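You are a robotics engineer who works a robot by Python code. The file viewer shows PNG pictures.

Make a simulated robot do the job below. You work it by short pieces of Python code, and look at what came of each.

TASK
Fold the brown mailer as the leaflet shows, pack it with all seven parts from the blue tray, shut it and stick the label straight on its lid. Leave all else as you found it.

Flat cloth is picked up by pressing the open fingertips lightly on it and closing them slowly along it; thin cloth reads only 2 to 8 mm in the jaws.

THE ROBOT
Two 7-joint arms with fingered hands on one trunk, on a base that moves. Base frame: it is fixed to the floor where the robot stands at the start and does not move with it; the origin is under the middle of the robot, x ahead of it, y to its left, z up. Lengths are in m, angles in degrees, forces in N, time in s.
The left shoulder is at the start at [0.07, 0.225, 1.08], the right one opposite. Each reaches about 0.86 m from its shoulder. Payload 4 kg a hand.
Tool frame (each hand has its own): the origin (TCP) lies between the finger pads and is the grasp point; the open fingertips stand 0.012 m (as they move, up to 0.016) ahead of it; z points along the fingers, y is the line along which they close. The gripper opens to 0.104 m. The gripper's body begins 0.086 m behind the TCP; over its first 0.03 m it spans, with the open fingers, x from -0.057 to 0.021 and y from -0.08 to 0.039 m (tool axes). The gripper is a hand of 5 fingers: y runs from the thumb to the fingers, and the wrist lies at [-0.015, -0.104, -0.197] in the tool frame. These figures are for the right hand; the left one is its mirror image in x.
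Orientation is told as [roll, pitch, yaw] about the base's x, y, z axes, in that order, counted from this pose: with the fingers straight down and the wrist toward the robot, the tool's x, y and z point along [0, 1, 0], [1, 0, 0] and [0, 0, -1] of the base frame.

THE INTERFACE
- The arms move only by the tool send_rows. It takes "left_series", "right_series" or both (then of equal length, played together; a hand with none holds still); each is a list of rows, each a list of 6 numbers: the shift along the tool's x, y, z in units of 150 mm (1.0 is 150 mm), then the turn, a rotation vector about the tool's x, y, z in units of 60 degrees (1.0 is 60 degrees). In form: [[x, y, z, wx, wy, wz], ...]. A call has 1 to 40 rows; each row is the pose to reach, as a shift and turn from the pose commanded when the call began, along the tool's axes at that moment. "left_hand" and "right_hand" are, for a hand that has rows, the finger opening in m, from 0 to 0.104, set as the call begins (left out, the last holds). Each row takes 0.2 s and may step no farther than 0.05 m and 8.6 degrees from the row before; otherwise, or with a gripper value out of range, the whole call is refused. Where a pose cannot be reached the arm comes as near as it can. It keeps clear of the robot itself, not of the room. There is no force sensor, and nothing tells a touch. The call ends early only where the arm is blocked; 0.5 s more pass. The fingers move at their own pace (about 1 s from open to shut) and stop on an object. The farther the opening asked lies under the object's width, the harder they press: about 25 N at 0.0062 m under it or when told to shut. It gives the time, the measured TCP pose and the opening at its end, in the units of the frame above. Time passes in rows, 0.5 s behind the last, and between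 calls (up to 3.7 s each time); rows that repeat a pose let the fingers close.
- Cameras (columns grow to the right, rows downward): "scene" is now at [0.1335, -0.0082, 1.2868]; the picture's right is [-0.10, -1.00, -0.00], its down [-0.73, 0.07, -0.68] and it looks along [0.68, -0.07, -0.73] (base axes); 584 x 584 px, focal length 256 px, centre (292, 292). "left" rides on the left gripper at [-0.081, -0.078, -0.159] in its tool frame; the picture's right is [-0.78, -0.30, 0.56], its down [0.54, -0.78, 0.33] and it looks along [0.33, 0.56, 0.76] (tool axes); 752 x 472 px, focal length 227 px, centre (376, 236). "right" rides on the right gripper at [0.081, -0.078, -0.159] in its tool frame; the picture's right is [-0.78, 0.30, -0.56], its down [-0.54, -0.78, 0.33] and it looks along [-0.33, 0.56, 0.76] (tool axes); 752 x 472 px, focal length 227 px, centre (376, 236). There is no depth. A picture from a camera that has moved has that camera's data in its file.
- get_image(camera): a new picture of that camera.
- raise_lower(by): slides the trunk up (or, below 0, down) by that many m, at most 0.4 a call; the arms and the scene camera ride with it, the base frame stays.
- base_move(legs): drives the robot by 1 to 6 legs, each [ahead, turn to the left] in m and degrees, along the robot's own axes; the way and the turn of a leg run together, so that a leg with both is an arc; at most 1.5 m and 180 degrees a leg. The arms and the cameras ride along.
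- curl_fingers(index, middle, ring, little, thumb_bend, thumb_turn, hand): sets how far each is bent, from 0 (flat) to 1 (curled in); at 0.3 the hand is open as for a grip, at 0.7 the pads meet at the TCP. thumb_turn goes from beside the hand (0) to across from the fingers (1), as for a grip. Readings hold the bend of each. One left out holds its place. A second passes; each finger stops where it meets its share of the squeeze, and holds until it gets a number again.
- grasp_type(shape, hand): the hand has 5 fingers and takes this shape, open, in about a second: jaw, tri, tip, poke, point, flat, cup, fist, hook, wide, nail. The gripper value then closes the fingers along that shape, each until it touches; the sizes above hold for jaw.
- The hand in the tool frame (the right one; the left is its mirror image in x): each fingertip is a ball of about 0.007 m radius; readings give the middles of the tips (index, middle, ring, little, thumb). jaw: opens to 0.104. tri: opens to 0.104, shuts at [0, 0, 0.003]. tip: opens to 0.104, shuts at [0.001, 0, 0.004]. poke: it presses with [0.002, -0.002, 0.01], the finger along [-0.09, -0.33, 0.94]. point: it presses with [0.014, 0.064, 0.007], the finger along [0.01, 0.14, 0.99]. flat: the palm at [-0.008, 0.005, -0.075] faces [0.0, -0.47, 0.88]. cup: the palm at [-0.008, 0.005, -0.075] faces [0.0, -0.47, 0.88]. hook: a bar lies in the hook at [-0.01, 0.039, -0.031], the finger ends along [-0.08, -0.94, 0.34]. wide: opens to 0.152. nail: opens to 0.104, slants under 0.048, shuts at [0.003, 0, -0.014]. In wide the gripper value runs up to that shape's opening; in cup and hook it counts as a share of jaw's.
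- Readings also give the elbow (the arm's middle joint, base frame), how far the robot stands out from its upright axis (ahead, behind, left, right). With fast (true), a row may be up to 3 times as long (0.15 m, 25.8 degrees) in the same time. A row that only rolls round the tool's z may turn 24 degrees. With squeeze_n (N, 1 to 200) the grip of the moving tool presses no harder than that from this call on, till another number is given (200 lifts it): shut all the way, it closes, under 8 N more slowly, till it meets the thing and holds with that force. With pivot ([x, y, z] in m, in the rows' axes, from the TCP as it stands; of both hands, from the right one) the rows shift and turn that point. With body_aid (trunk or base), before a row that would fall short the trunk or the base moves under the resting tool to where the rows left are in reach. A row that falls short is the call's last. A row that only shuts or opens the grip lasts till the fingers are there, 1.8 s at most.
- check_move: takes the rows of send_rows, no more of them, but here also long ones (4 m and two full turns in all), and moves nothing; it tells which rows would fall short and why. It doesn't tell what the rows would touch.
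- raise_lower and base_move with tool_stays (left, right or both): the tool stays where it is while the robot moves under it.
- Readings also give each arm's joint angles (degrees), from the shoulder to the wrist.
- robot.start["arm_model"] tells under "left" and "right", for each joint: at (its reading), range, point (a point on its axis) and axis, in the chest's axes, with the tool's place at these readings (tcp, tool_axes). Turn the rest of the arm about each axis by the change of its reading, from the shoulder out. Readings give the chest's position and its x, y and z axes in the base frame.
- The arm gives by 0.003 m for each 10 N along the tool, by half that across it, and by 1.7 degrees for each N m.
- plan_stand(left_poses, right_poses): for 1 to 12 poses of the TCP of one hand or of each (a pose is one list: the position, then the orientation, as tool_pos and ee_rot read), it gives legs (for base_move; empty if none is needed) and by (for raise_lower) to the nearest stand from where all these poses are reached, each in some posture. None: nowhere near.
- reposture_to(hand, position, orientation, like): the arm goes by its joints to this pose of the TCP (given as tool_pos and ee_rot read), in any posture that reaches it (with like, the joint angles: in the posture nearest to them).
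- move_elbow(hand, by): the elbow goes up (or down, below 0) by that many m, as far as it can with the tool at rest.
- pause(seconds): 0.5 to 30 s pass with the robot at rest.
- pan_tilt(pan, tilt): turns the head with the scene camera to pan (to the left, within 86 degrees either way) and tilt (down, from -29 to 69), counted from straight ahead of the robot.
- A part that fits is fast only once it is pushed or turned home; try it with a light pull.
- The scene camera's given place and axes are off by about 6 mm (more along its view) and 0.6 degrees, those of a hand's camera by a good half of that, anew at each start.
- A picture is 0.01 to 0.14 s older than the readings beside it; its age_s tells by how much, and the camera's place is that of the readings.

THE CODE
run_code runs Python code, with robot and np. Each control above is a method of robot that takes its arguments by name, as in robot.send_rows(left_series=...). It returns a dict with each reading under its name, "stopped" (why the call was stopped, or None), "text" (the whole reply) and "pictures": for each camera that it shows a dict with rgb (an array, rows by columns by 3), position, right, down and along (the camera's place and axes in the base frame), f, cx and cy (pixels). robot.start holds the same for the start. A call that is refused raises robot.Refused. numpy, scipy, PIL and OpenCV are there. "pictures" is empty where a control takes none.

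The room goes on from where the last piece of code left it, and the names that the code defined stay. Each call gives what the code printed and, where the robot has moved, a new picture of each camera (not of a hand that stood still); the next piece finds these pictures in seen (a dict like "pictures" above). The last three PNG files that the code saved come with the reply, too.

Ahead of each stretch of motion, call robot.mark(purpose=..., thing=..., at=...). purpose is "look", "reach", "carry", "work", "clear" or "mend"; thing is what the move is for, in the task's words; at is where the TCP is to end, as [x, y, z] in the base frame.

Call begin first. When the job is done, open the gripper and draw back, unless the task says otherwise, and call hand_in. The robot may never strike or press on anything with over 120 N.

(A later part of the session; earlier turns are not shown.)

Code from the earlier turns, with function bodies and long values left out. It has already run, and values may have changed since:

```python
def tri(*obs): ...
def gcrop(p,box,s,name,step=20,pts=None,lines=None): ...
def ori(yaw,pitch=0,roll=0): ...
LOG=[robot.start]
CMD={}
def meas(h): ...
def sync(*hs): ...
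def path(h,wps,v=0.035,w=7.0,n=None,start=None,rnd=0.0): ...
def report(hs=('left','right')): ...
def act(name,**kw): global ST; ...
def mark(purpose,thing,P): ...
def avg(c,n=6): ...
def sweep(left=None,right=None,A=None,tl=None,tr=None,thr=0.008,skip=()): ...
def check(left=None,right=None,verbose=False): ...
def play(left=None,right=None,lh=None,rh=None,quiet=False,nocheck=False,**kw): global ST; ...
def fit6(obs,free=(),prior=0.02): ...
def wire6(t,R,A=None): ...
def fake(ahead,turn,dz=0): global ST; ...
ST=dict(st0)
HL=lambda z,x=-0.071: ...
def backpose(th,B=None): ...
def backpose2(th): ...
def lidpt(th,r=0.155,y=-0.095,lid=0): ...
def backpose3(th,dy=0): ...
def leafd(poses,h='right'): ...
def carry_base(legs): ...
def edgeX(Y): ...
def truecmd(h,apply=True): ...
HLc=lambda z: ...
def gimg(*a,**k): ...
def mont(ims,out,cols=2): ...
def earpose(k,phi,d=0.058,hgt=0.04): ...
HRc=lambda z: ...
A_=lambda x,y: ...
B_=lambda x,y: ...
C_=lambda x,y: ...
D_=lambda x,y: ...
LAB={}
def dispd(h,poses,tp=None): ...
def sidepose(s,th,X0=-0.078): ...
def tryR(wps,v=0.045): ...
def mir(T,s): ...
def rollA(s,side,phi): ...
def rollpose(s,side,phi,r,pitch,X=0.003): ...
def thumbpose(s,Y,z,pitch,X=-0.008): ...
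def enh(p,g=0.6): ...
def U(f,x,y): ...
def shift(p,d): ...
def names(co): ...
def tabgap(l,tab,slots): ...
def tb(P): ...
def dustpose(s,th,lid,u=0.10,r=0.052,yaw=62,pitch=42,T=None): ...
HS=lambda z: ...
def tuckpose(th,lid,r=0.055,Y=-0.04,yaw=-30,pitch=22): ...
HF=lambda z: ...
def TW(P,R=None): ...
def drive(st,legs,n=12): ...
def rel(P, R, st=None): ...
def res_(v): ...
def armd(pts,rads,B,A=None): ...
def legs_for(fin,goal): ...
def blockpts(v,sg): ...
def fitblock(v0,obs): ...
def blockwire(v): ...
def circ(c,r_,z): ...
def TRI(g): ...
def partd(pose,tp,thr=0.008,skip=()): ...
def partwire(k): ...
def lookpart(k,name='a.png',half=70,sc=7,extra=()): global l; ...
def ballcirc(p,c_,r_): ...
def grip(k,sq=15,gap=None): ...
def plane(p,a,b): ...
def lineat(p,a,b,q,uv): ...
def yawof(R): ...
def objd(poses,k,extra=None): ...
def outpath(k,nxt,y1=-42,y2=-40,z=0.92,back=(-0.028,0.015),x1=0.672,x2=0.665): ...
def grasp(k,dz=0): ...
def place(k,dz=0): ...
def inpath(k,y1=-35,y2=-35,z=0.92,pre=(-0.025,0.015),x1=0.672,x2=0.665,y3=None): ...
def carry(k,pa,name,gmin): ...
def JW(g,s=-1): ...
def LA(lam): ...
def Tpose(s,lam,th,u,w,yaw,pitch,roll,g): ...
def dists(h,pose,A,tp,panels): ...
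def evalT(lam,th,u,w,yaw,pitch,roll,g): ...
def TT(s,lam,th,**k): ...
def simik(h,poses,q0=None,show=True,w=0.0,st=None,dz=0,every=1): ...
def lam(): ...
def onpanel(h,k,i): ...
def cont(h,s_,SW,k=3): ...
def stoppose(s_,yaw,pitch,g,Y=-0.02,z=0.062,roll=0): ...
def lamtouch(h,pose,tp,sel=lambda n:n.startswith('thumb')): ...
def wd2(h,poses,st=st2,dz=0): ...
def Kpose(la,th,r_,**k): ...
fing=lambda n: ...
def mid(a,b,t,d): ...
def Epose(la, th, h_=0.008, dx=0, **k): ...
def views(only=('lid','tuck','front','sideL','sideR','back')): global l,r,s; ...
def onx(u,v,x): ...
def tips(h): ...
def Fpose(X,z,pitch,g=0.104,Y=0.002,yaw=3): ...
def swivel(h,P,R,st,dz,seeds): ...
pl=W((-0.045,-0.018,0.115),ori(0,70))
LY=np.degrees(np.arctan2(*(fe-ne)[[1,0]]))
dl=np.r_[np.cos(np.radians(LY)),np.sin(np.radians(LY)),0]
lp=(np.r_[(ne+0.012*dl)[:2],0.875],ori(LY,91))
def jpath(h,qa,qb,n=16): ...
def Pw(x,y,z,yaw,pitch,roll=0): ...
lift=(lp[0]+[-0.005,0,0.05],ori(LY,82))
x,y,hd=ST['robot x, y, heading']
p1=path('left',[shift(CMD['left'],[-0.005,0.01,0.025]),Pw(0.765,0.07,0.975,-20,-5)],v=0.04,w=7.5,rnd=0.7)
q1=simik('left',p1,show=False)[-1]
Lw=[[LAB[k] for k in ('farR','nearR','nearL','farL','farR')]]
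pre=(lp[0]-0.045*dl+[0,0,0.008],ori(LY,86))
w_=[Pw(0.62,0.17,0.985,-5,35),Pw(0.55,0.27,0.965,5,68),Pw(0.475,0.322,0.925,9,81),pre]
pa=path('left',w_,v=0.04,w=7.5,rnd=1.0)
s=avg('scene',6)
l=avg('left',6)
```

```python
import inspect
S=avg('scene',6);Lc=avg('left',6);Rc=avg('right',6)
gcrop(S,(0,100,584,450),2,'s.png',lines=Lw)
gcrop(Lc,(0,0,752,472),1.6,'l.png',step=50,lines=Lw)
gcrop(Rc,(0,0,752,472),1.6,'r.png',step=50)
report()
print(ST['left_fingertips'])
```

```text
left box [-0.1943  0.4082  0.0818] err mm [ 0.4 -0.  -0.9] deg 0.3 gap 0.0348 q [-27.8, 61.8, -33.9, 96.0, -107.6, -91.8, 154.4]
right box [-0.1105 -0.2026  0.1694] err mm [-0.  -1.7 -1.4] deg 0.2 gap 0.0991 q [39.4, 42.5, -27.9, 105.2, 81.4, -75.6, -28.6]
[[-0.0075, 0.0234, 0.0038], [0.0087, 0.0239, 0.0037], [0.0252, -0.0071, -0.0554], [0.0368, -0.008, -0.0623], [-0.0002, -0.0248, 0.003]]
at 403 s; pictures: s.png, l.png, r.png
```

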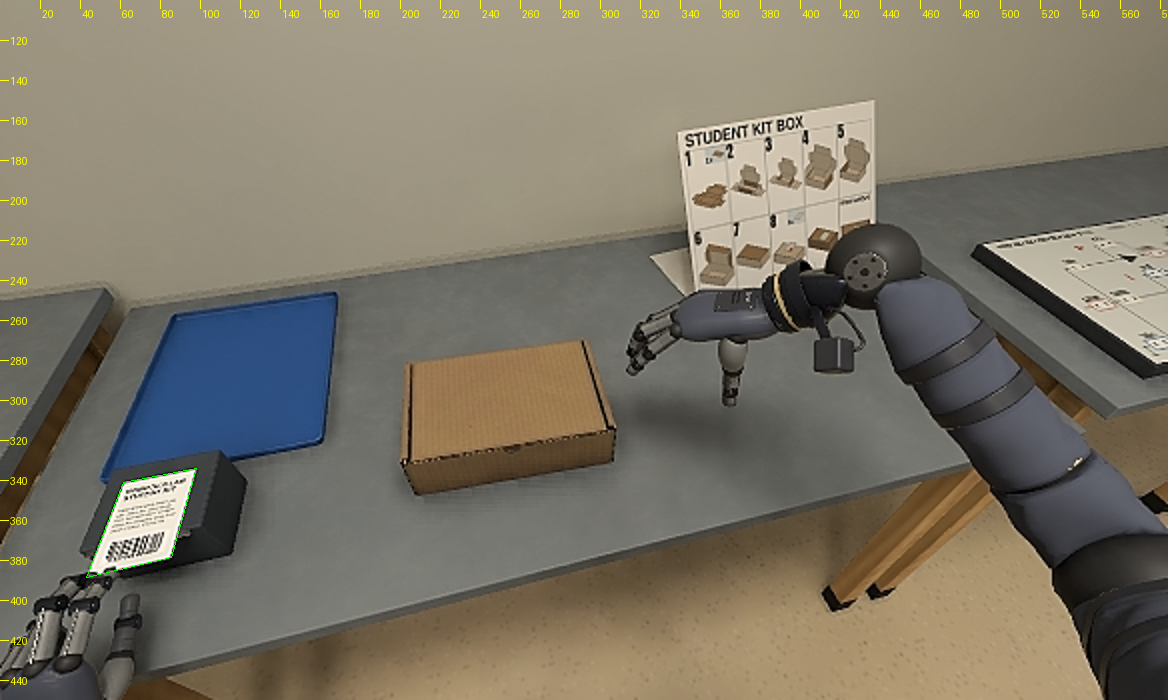

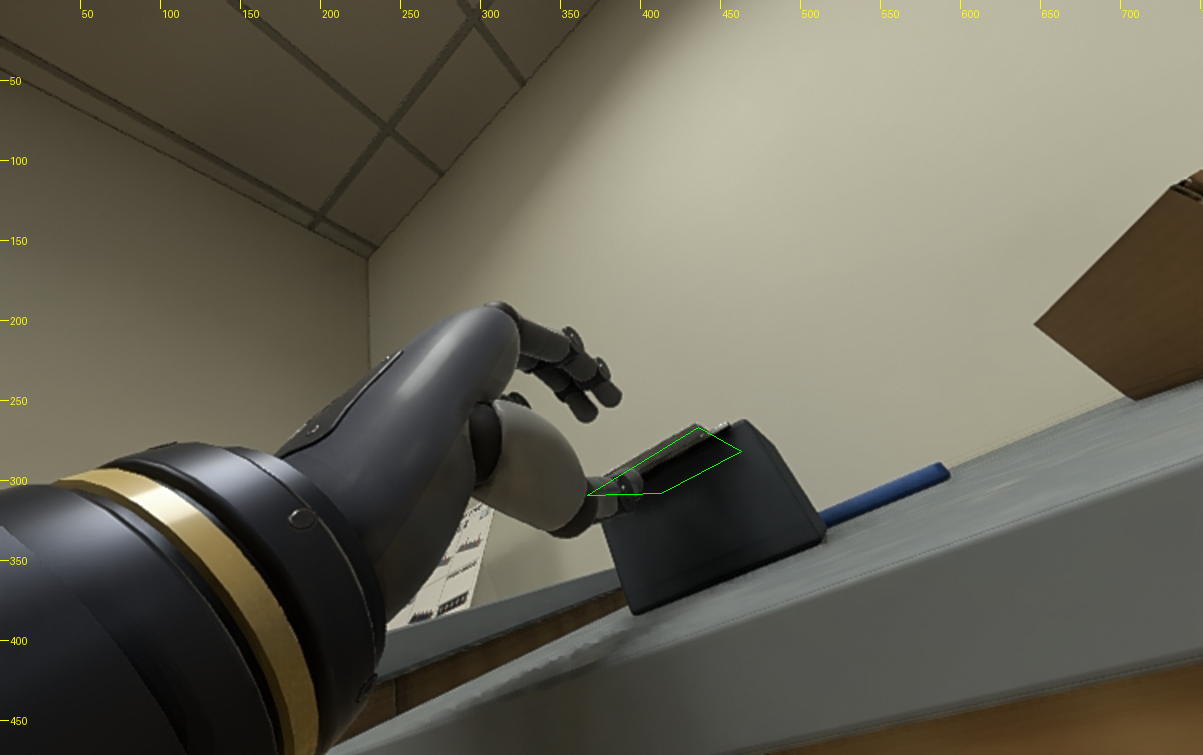

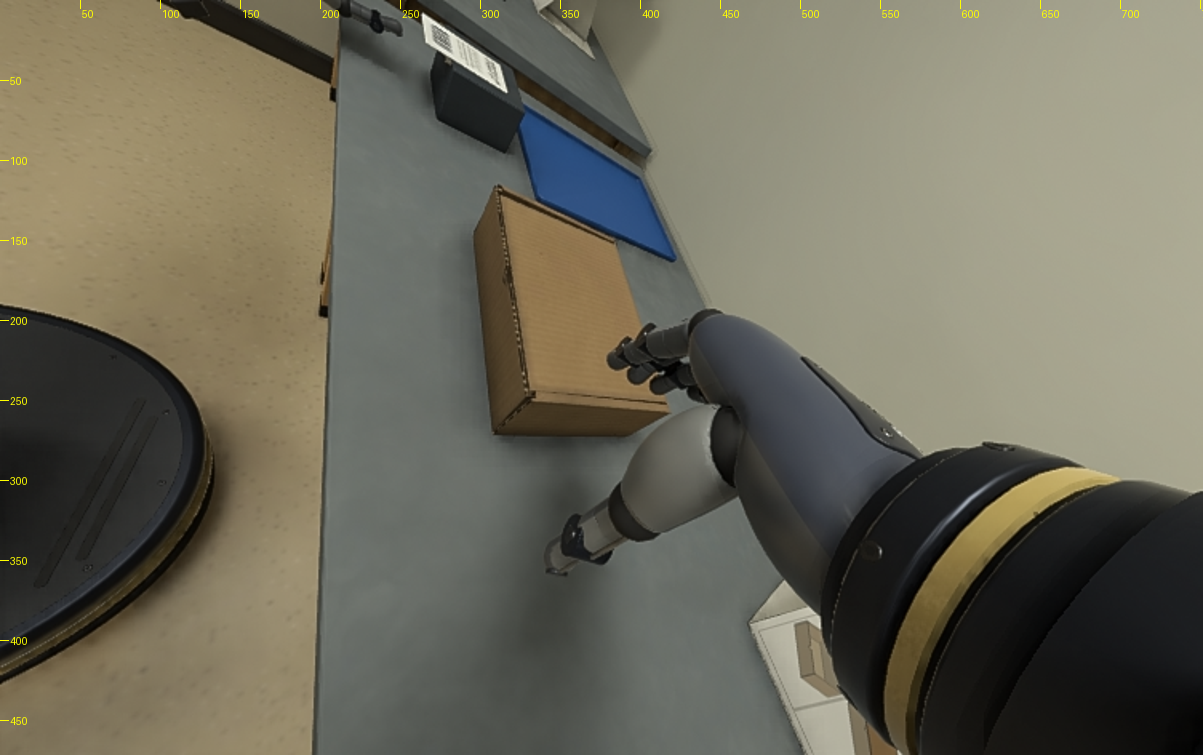

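```python
gcrop(Rc,(220,0,340,100),9,'r.png',step=10,lines=Lw)
gcrop(Lc,(340,200,480,340),7,'l.png',step=10,lines=Lw)
gcrop(S,(20,315,140,415),9,'s.png',step=10,lines=Lw)
```

```text
at 403 s; pictures: r.png, l.png, s.png
```

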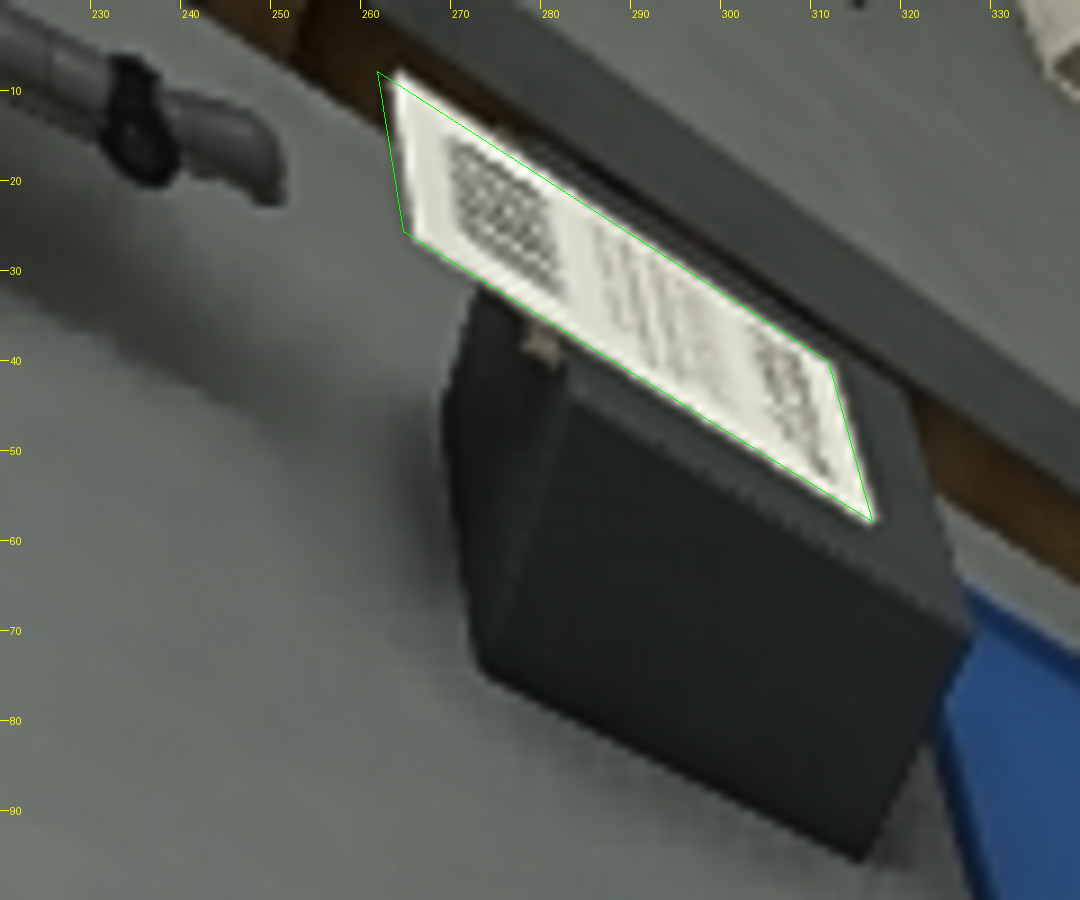

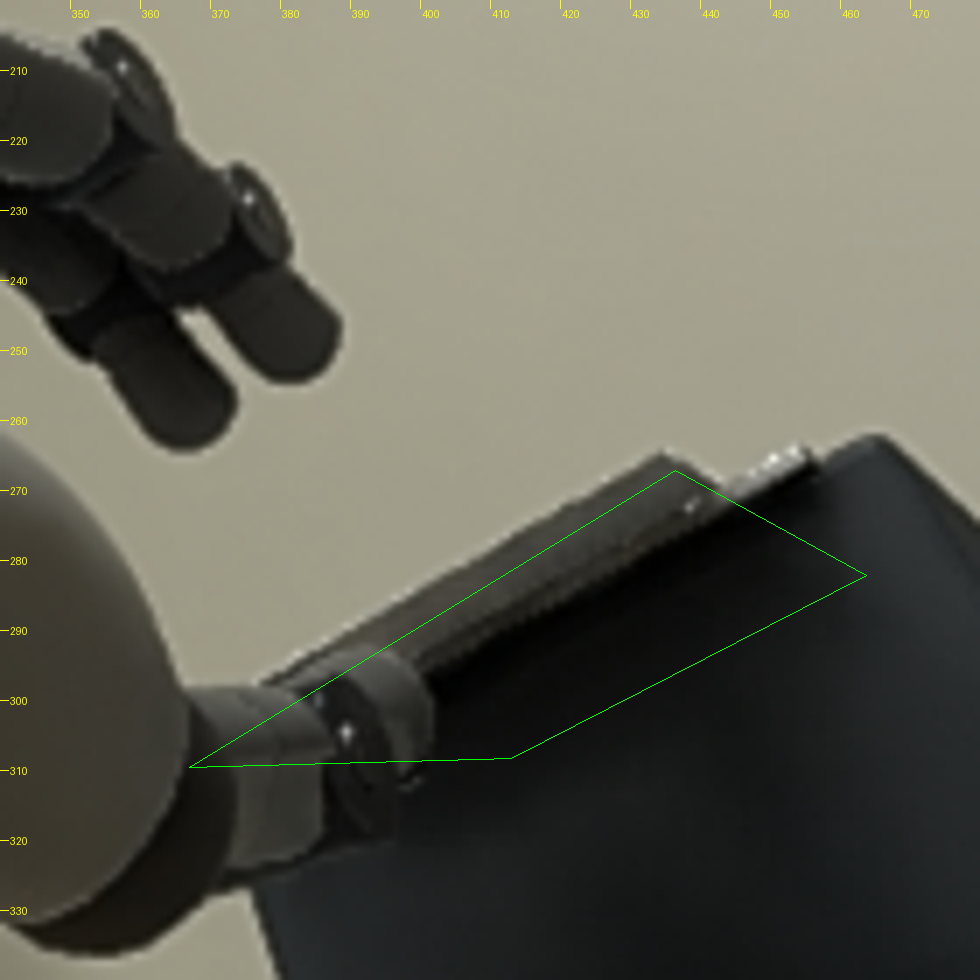

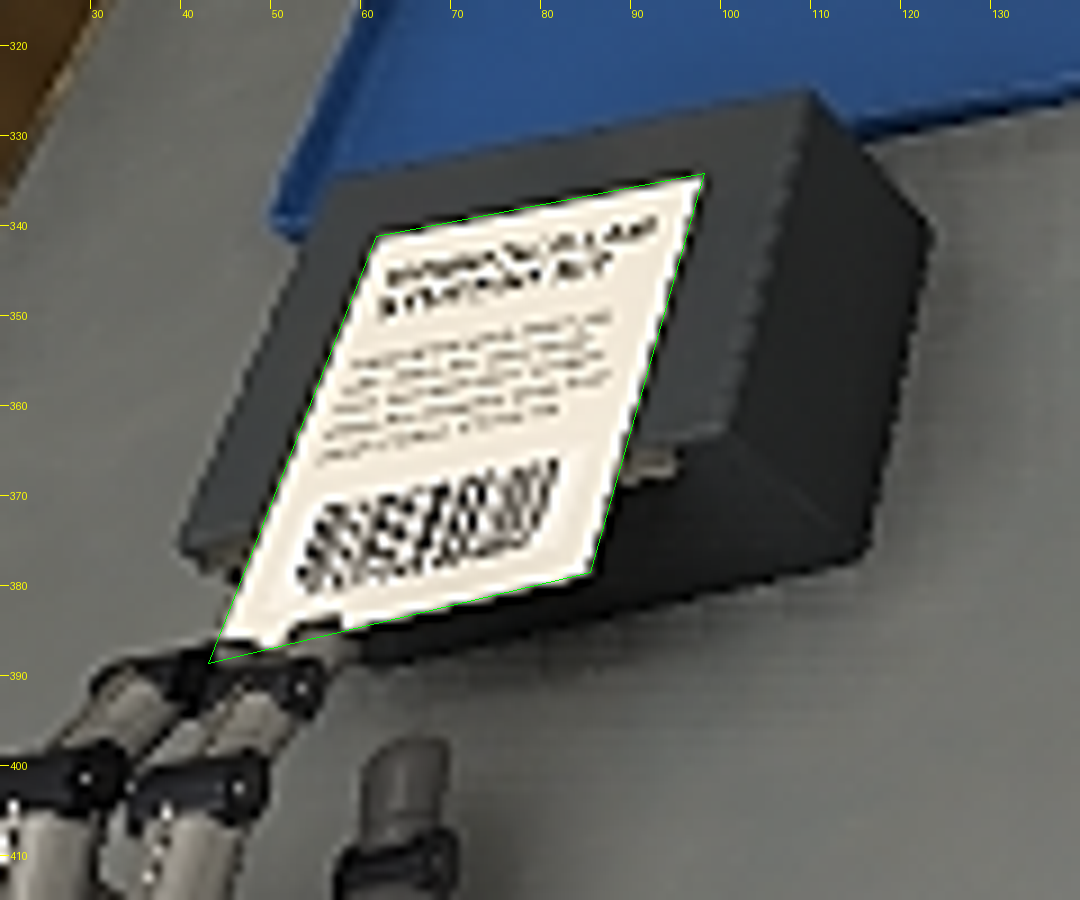

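```python
print(tri((S,85.6,378.6),(Lc,434.5,264.5),(Rc,266,26)), tri((S,85.6,378.6),(Rc,266,26)))
lp2=(lp[0]+np.array([0,0,0.0008]),lp[1])
mark('reach','label',lp2[0])
rows=path('left',[lp2],v=0.016,w=4)
print(len(rows))
play(left=rows,lh=0.034)
Lc=avg('left',4);gcrop(Lc,(330,200,490,340),6,'l.png',step=10,lines=Lw)
Rc=avg('right',4);gcrop(Rc,(220,0,340,100),9,'r.png',step=10,lines=Lw)
```

```text
(array([0.5243, 0.2959, 0.8763]), [0.0012, 0.0016, 0.0016]) (array([0.525 , 0.2968, 0.8746]), [0.001, 0.001])
3
t 403.7 rows 3
left box [-0.1457  0.4099  0.0746] err mm [ 4.  -0.4 -0.9] deg 0.4 gap 0.0348 q [-16.8, 55.4, -34.8, 85.7, -111.4, -88.8, 159.2]
at 404 s; pictures: scene, left, l.png, r.png
```

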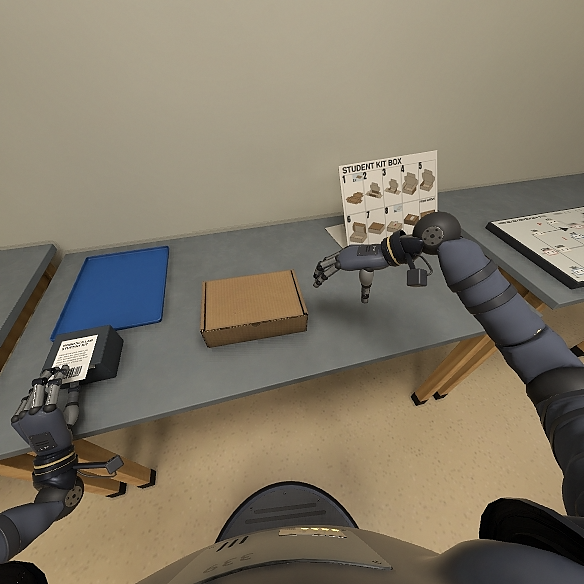

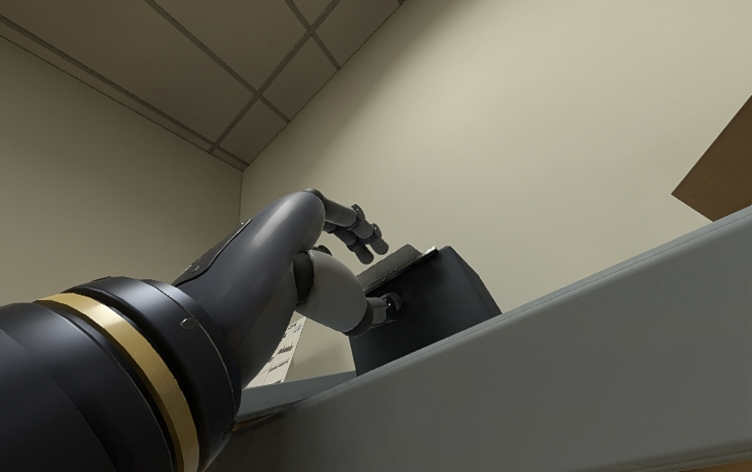

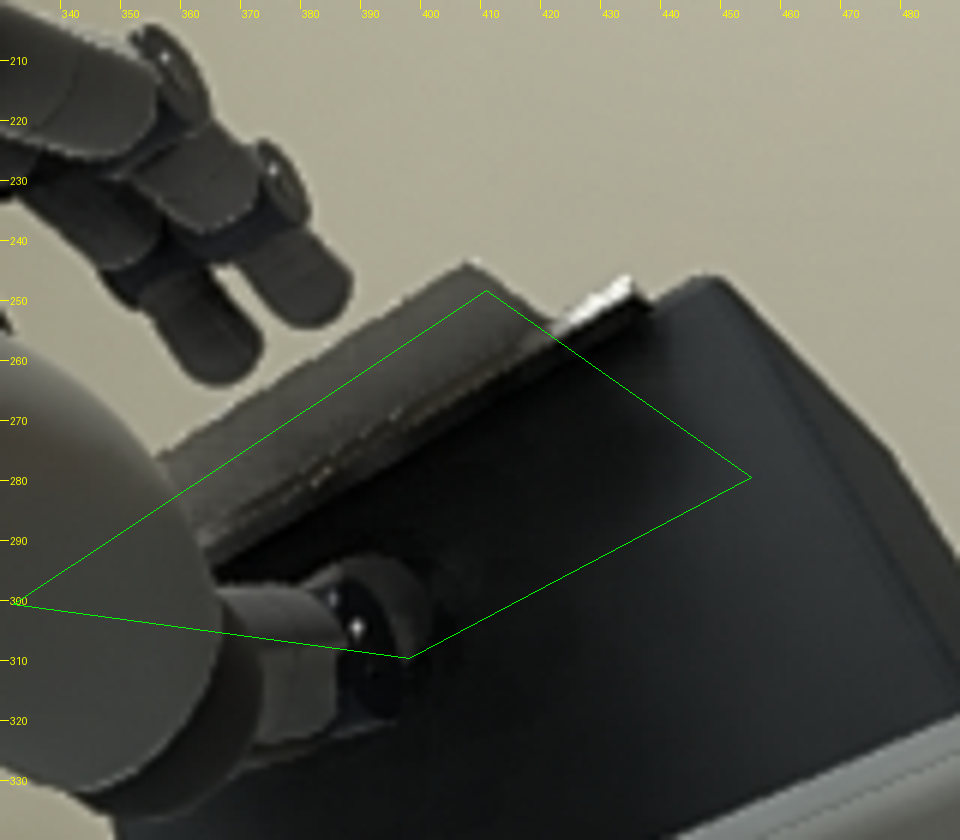

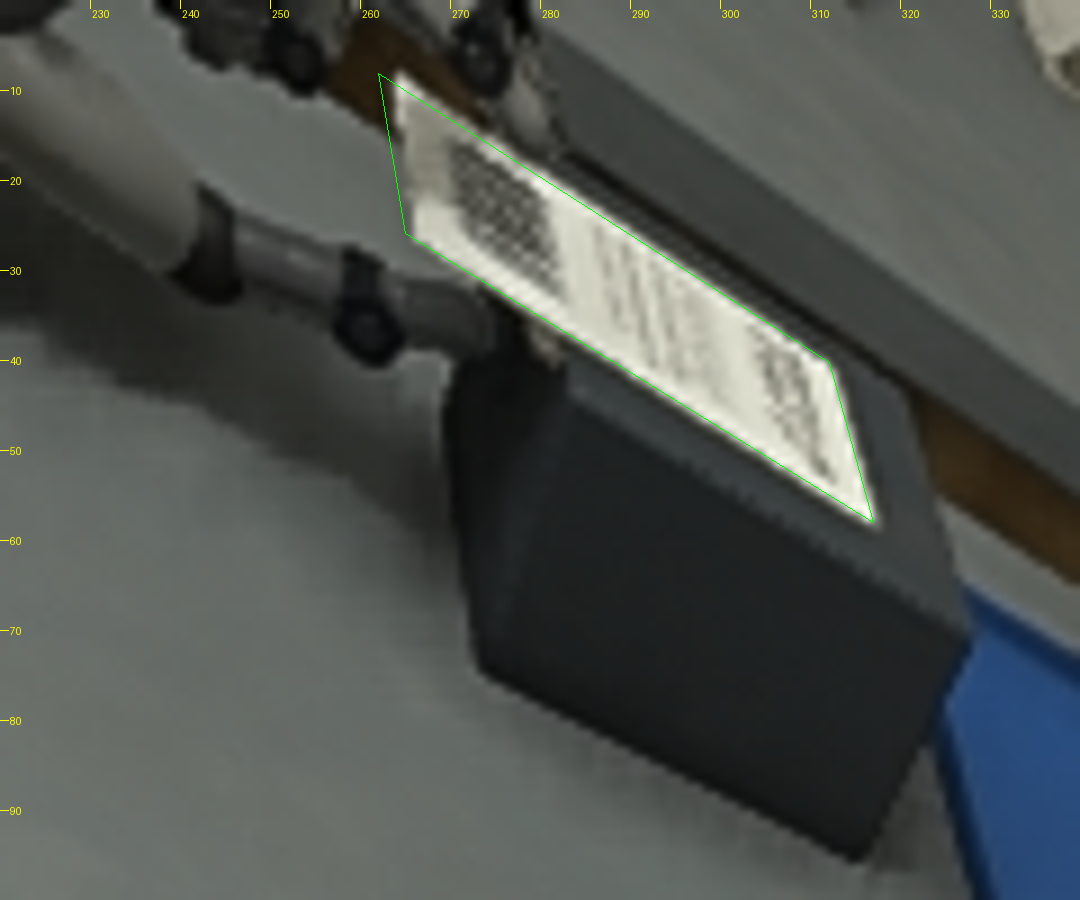

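```python
r=robot.get_image(camera='left');print([k for k in r.keys()])
if 'left_tool_pos' in r: ST={**ST,**r};report(('left',))
print(Lc['position'], meas('left')[0]+meas('left')[1]@np.array([-0.081,-0.078,-0.159]))
S=avg('scene',6)
gcrop(S,(20,315,140,415),9,'s.png',step=10,lines=Lw)
# peel bar right end
print(tri((S,95,367),(Lc,434.5,246.5),(Rc,281.5,39.5)))
print(tri((S,85.6,378.6),(Lc,408,243.5),(Rc,266,26)))
X=tri((S,95,367),(Lc,434.5,246.5),(Rc,281.5,39.5))[0]
P,R=meas('left');print('bar rel tcp',(X-P)@R)
X=tri((S,85.6,378.6),(Lc,408,243.5),(Rc,266,26))[0];print('corner rel',(X-P)@R)
```

```text
['stopped', 'text', 'taken', 'pictures']
[0.3901 0.2338 0.7963] [0.39   0.2327 0.7946]
(array([0.5527, 0.2884, 0.8758]), [0.0033, 0.0037, 0.0049])
(array([0.5235, 0.2952, 0.877 ]), [0.001, 0.0022, 0.0022])
bar rel tcp [-0.0521  0.0008  0.0116]
corner rel [-0.0407  0.0024 -0.016 ]
at 404 s; pictures: s.png
```

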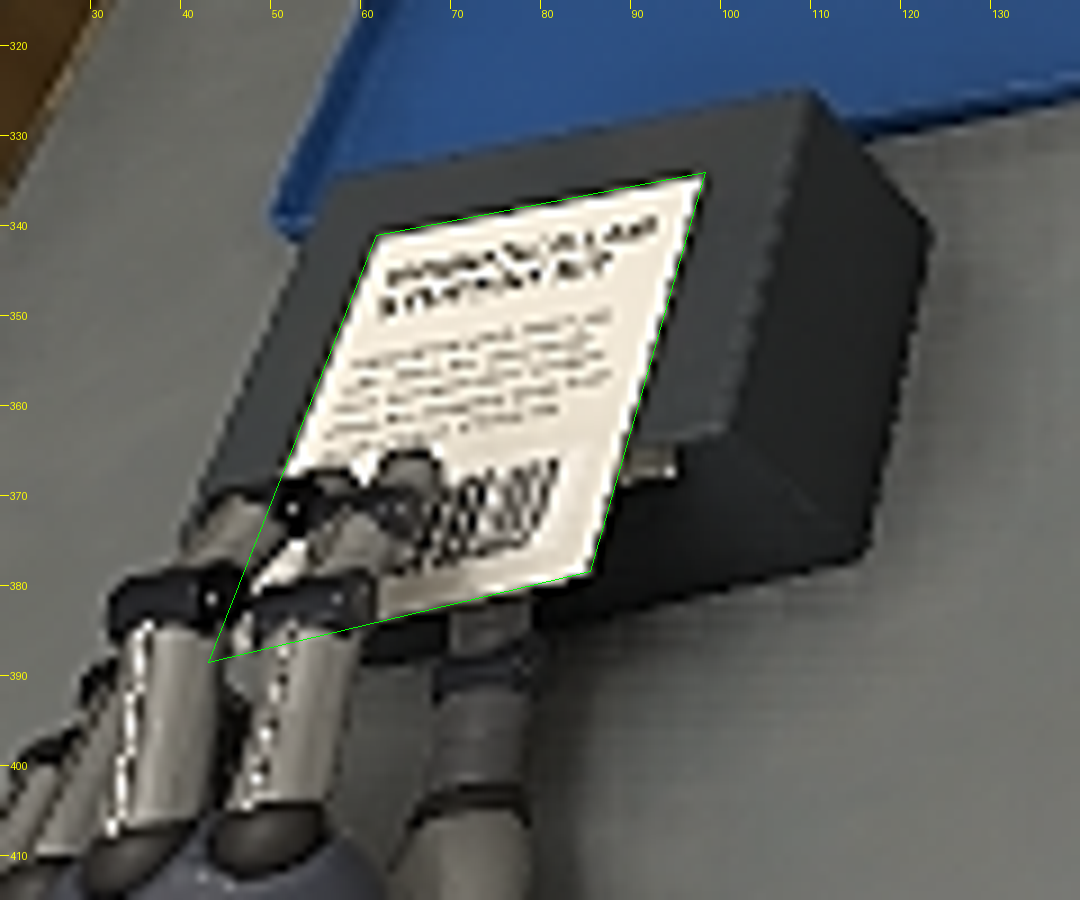

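```python
lp3=(lp2[0]-0.002*dl+np.array([0,0,0.0004]),lp2[1])
mark('reach','label',lp3[0])
play(left=[lp3]*4,lh=0.0,squeeze_n=12)
print(ST['left_fingertips'])
Lc=avg('left',4);gcrop(Lc,(330,200,490,340),6,'l.png',step=10,lines=Lw)
Rc=avg('right',4);gcrop(Rc,(220,0,340,100),9,'r.png',step=10,lines=Lw)
S=avg('scene',6);gcrop(S,(20,315,140,415),9,'s.png',step=10,lines=Lw)
```

```text
t 405.0 rows 4
left box [-0.1492  0.41    0.0742] err mm [ 2.6 -0.1 -1.7] deg 0.4 gap 0.0079 q [-17.2, 55.5, -34.8, 85.9, -111.4, -89.1, 159.0]
[[-0.0093, 0.0113, 0.0048], [0.0083, 0.0106, 0.004], [0.0252, -0.0071, -0.0554], [0.0368, -0.008, -0.0623], [-0.0014, -0.0109, 0.0031]]
at 405 s; pictures: scene, left, l.png, r.png, s.png
```

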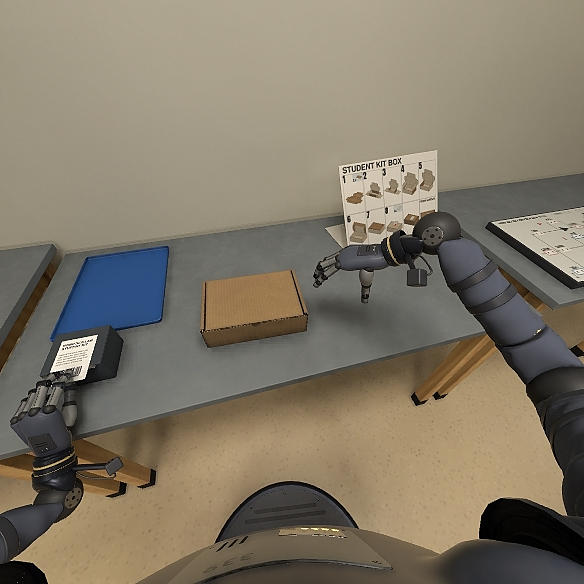

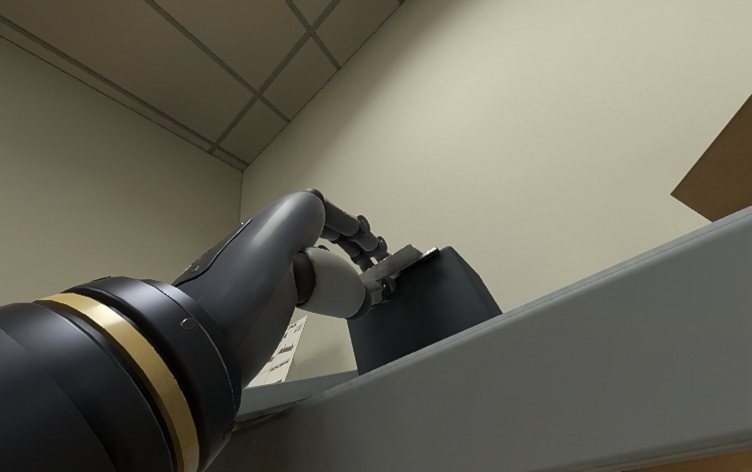

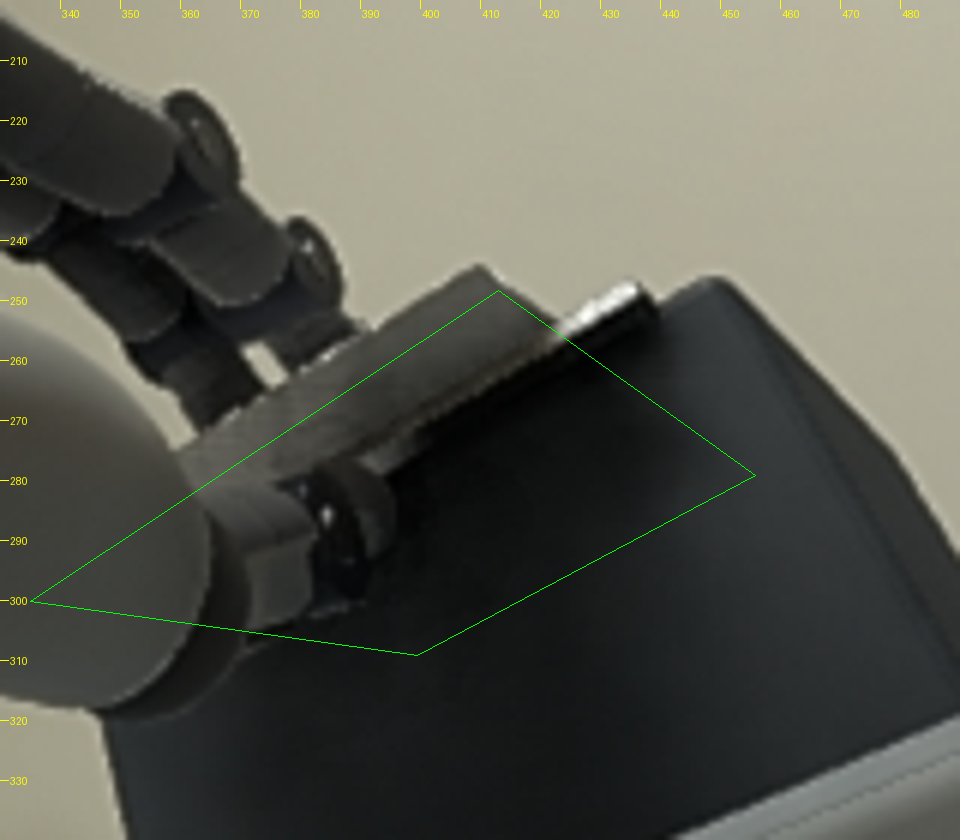

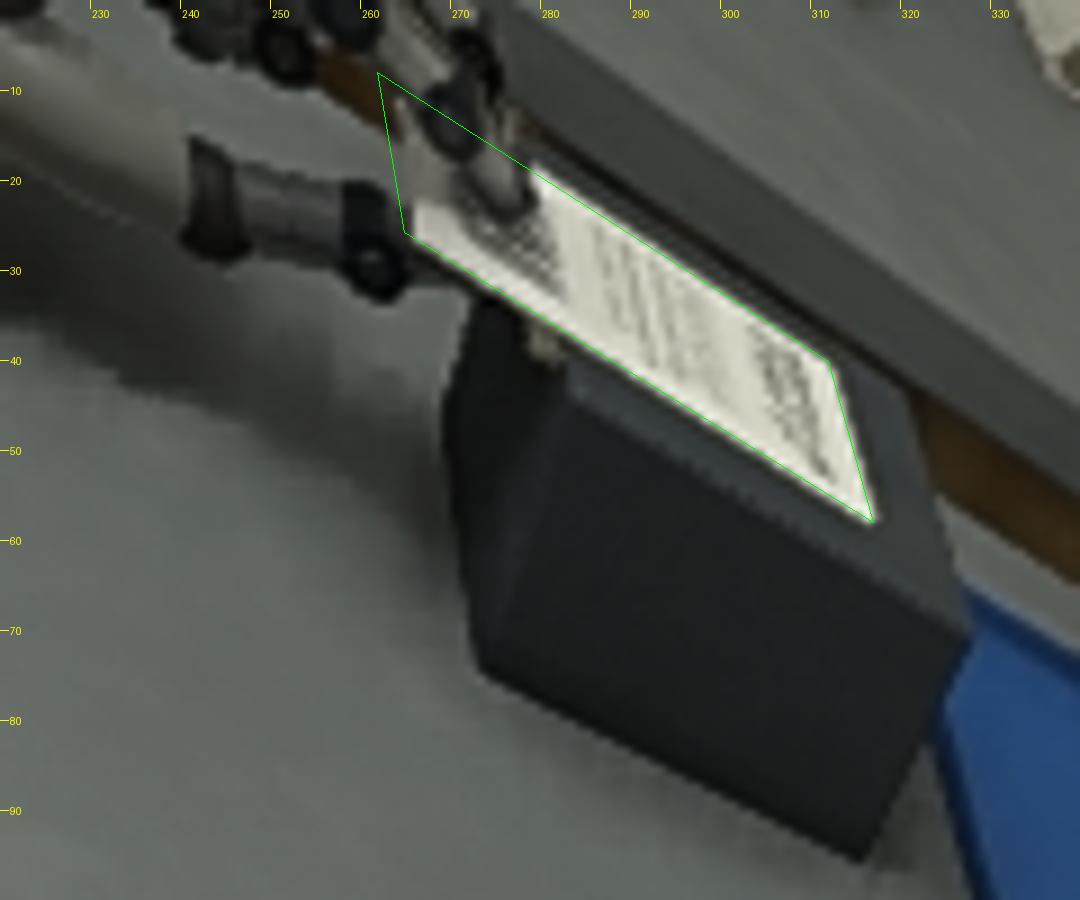

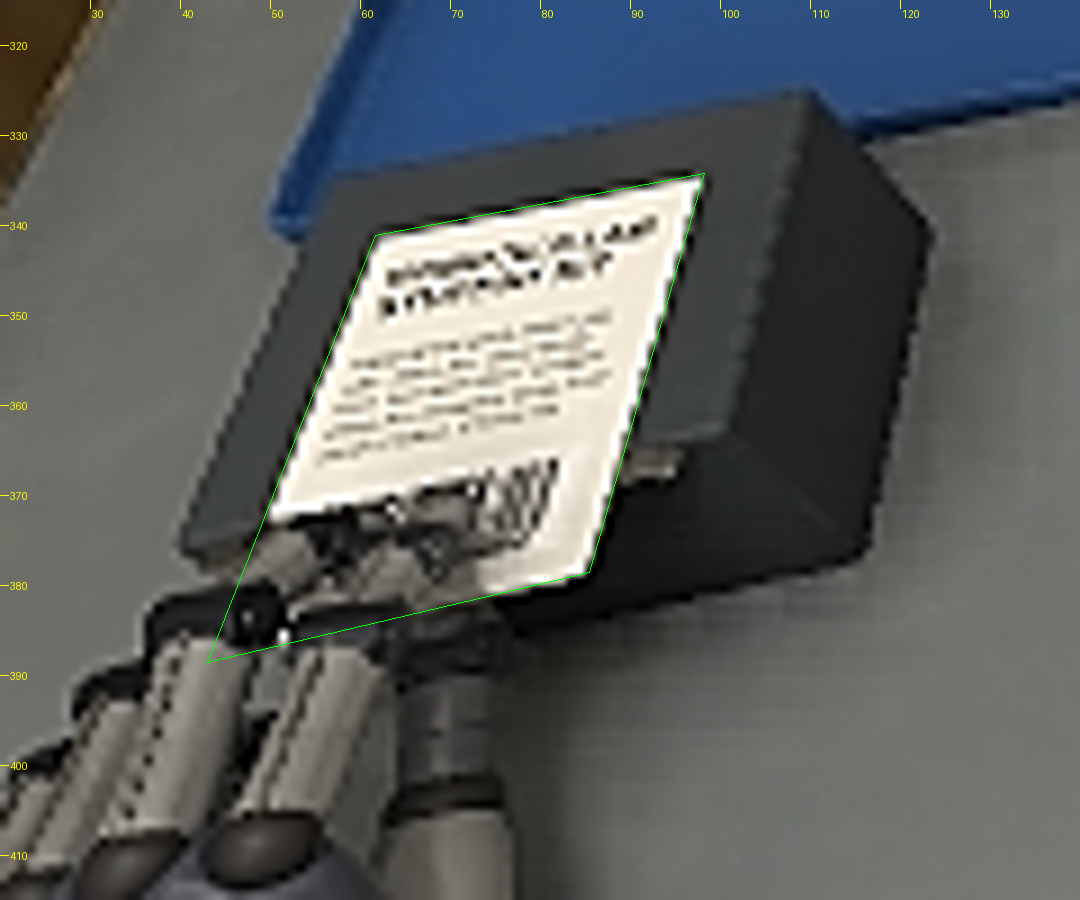

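```python
r=robot.check_move(left_series=[[0,0,0,0,0,0]]);print(r['text'])
Lc=avg('left',10)
P,R=meas('left');tp=[P+R@np.array(t) for t in ST['left_fingertips']]
q=dict(Lc);q['rgb']=np.clip((Lc['rgb']/255.)**0.55*300,0,255).astype(np.uint8)
gcrop(q,(350,235,440,315),12,'l.png',step=10,pts=tp)
Rc=avg('right',10);gcrop(Rc,(235,0,300,55),16,'r.png',step=10,pts=tp)
```

```text
every row is in reach
left fingertips at the last pose, as now bent (base frame): [[0.534, 0.329, 0.884], [0.531, 0.347, 0.884], [0.471, 0.353, 0.867], [0.462, 0.364, 0.866], [0.532, 0.337, 0.865]]
at 405 s; pictures: scene, l.png, r.png
```

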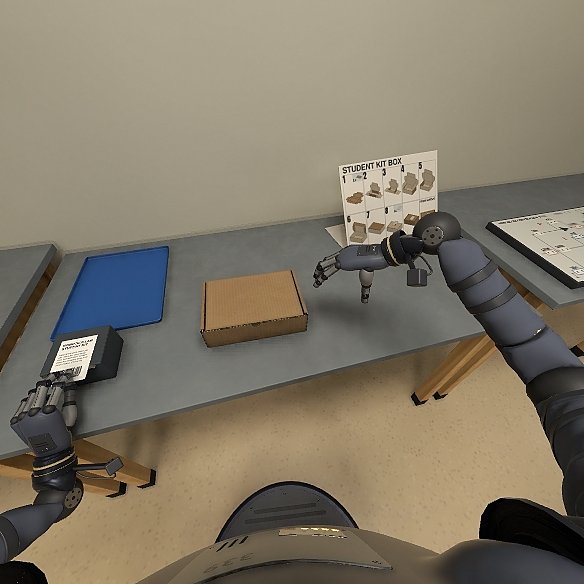

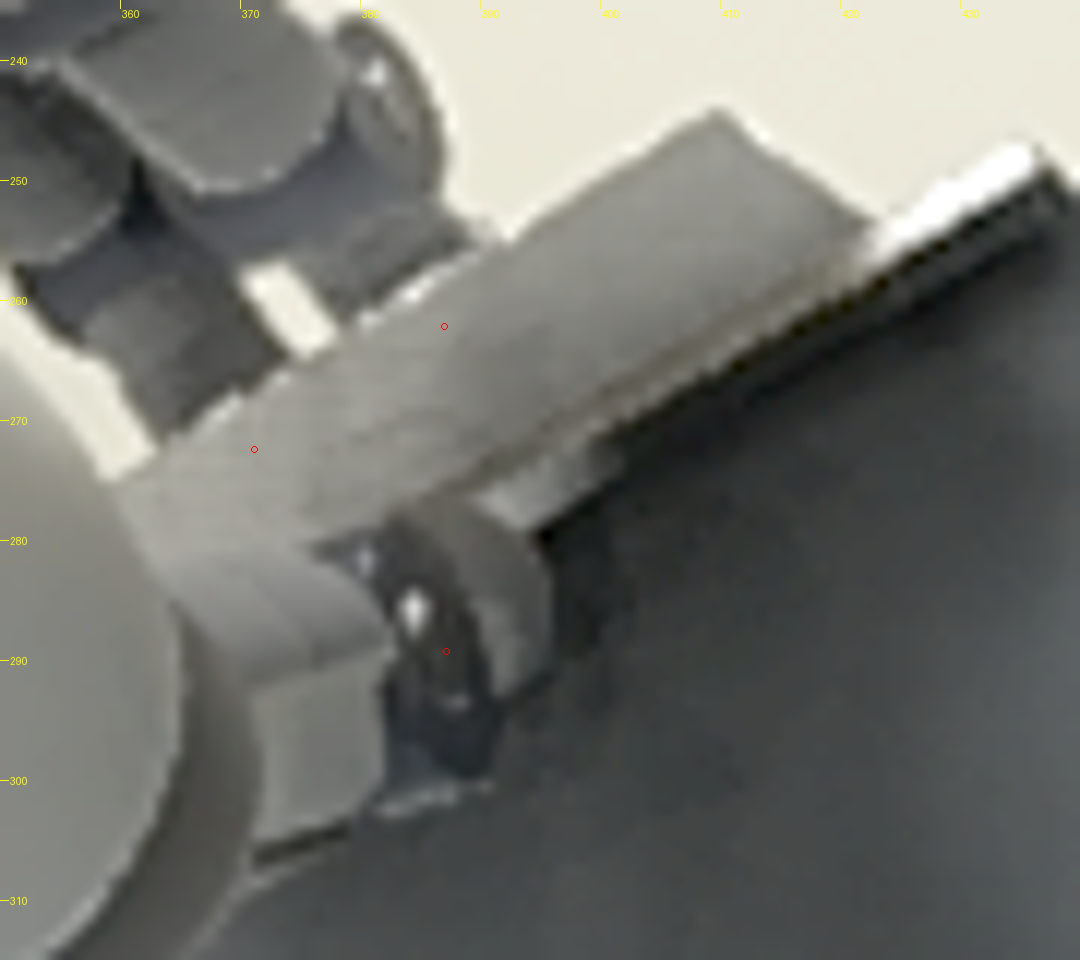

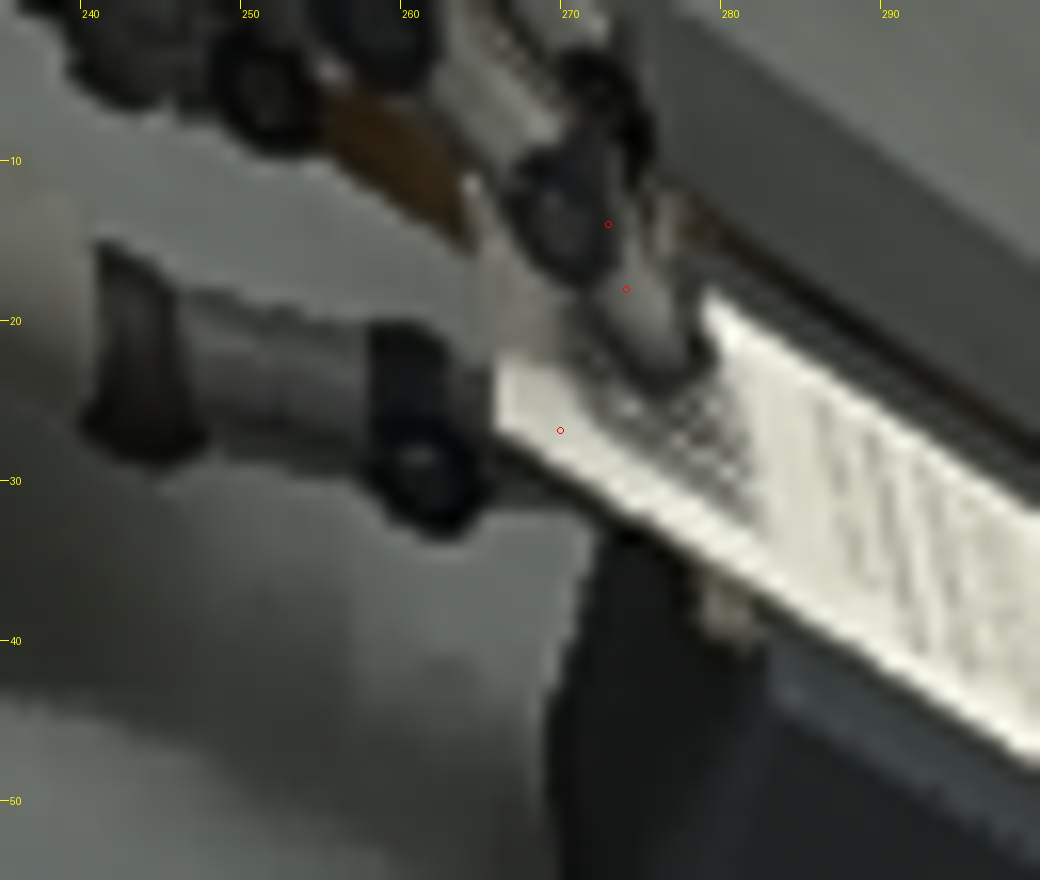

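```python
r=act('pause',seconds=0.5);report(('left',));print(ST['left_fingertips']);print(r['text'][:1500])
# gaps seen earlier on cardboard with tri
print([ (x['time_s'],x.get('left_finger_gap')) for x in LOG if x.get('left_finger_gap') is not None and x.get('left_finger_gap')<0.012][-30:])
```

```text
left box [-0.1494  0.41    0.0744] err mm [ 2.4 -0.1 -1.5] deg 0.6 gap 0.0002 q [-17.3, 55.6, -34.8, 85.9, -111.4, -89.1, 159.0]
[[-0.0076, 0.0064, 0.0037], [0.0082, 0.007, 0.0041], [0.0253, -0.0075, -0.0557], [0.0368, -0.008, -0.0623], [0.0002, -0.0058, 0.003]]
time_s: 405.6
left_tool_pos: [0.5292, 0.3377, 0.8747]
left_ee_rot: [172.8, -89.4, -163.7]
left_finger_gap: 0.0002
left_shape: tri
left_bend: [0.69, 0.7, 0.95, 0.96, 0.7, 1.0]
left_fingertips: [[-0.0076, 0.0064, 0.0037], [0.0082, 0.007, 0.0041], [0.0253, -0.0075, -0.0557], [0.0368, -0.008, -0.0623], [0.0002, -0.0058, 0.003]]
left_joint angles: [-17.3, 55.6, -34.8, 85.9, -111.4, -89.1, 159.0]
left_elbow: [0.1436, 0.381, 1.004]
right_tool_pos: [0.6424, -0.2657, 0.9697]
right_ee_rot: [-0.2, -10.1, 66.8]
right_finger_gap: 0.0991
right_shape: jaw
right_bend: [0.33, 0.31, 0.32, 0.32, 0.31, 0.98]
right_fingertips: [[0.0058, 0.0569, 0.0034], [-0.0115, 0.0571, 0.0045], [-0.0262, 0.0572, 0.0003], [-0.0429, 0.0563, -0.0177], [0.0, -0.0572, 0.0014]]
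right_joint angles: [39.4, 42.5, -27.9, 105.2, 81.4, -75.6, -28.6]
right_elbow: [0.3638, -0.5453, 1.0163]
trunk travel left (down, up): [-0.693, 0.247]
robot x, y, heading: [0.1177, -0.1064, 0.5]
stands out: [0.593, 0.27, 0.565, 0.522]
chest position: [0.1183, -0.1056, 1.1957]
chest axes: [[1.0, 0.009, 0.0], [-0.009, 1.0, -0.0001], [0.0, 0.0001, 1.0]]
head pan, tilt: [-5.5, 47.0]
[(25.8, 0.0), (27.3, 0.0), (28.8, 0.0), (31.2, 0.0), (38.5, 0.001), (40.2, 0.0001), (41.8, 0.0001), (43.1, 0.0001), (44.4, 0.0001), (45.7, 0.0001), (48.2, 0.0001), (49.5, 0.0001), (52.0, 0.0001), (53.4, 0.0001), (55.1, 0.0001), (56.4, 0.0001), (57.7, 0.0001), (73.1, 0.0), (75.8, 0.0), (78.0, 0.0), (80.6, 0.0), (82.5, 0.0), (145.5, 0.0), (149.3, 0.0), (166.2, 0.0003), (169.6, 0.0003), (174.0, 0.0003), (214.7, 0.0075), (405.0, 0.0079), (405.6, 0.0002)]
at 406 s; pictures: scene, left
```

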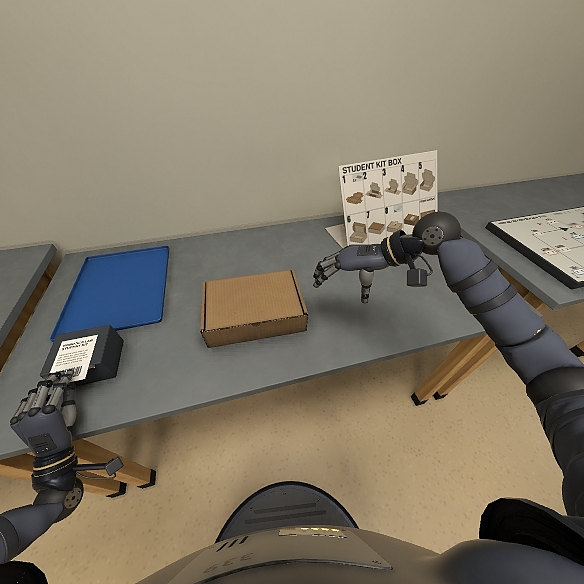

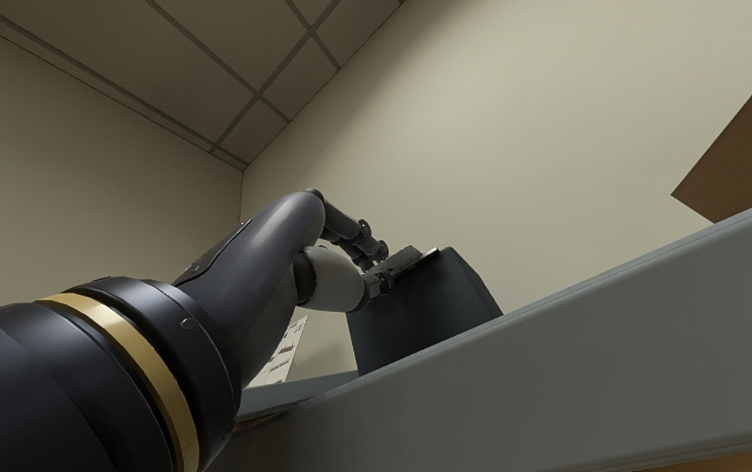

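```python
S=avg('scene',6);gcrop(S,(20,315,140,415),8,'s0.png',step=10,lines=Lw)
pk=(lp3[0]+np.array([0,0,0.022])-0.001*dl,ori(LY,90))
mark('carry','label',pk[0])
rows=path('left',[pk],v=0.005,w=2)
play(left=rows)
Rc=avg('right',4);gcrop(Rc,(220,0,340,100),9,'r.png',step=10,lines=Lw)
S=avg('scene',6);gcrop(S,(20,305,140,415),8,'s.png',step=10,lines=Lw)
```

```text
t 407.1 rows 5
left box [-0.1475  0.4103  0.0927] err mm [ 5.2  0.2 -5.2] deg 0.4 gap 0.0002 q [-19.9, 59.2, -33.3, 91.6, -108.6, -88.1, 156.6]
at 407 s; pictures: scene, left, s0.png, r.png, s.png
```

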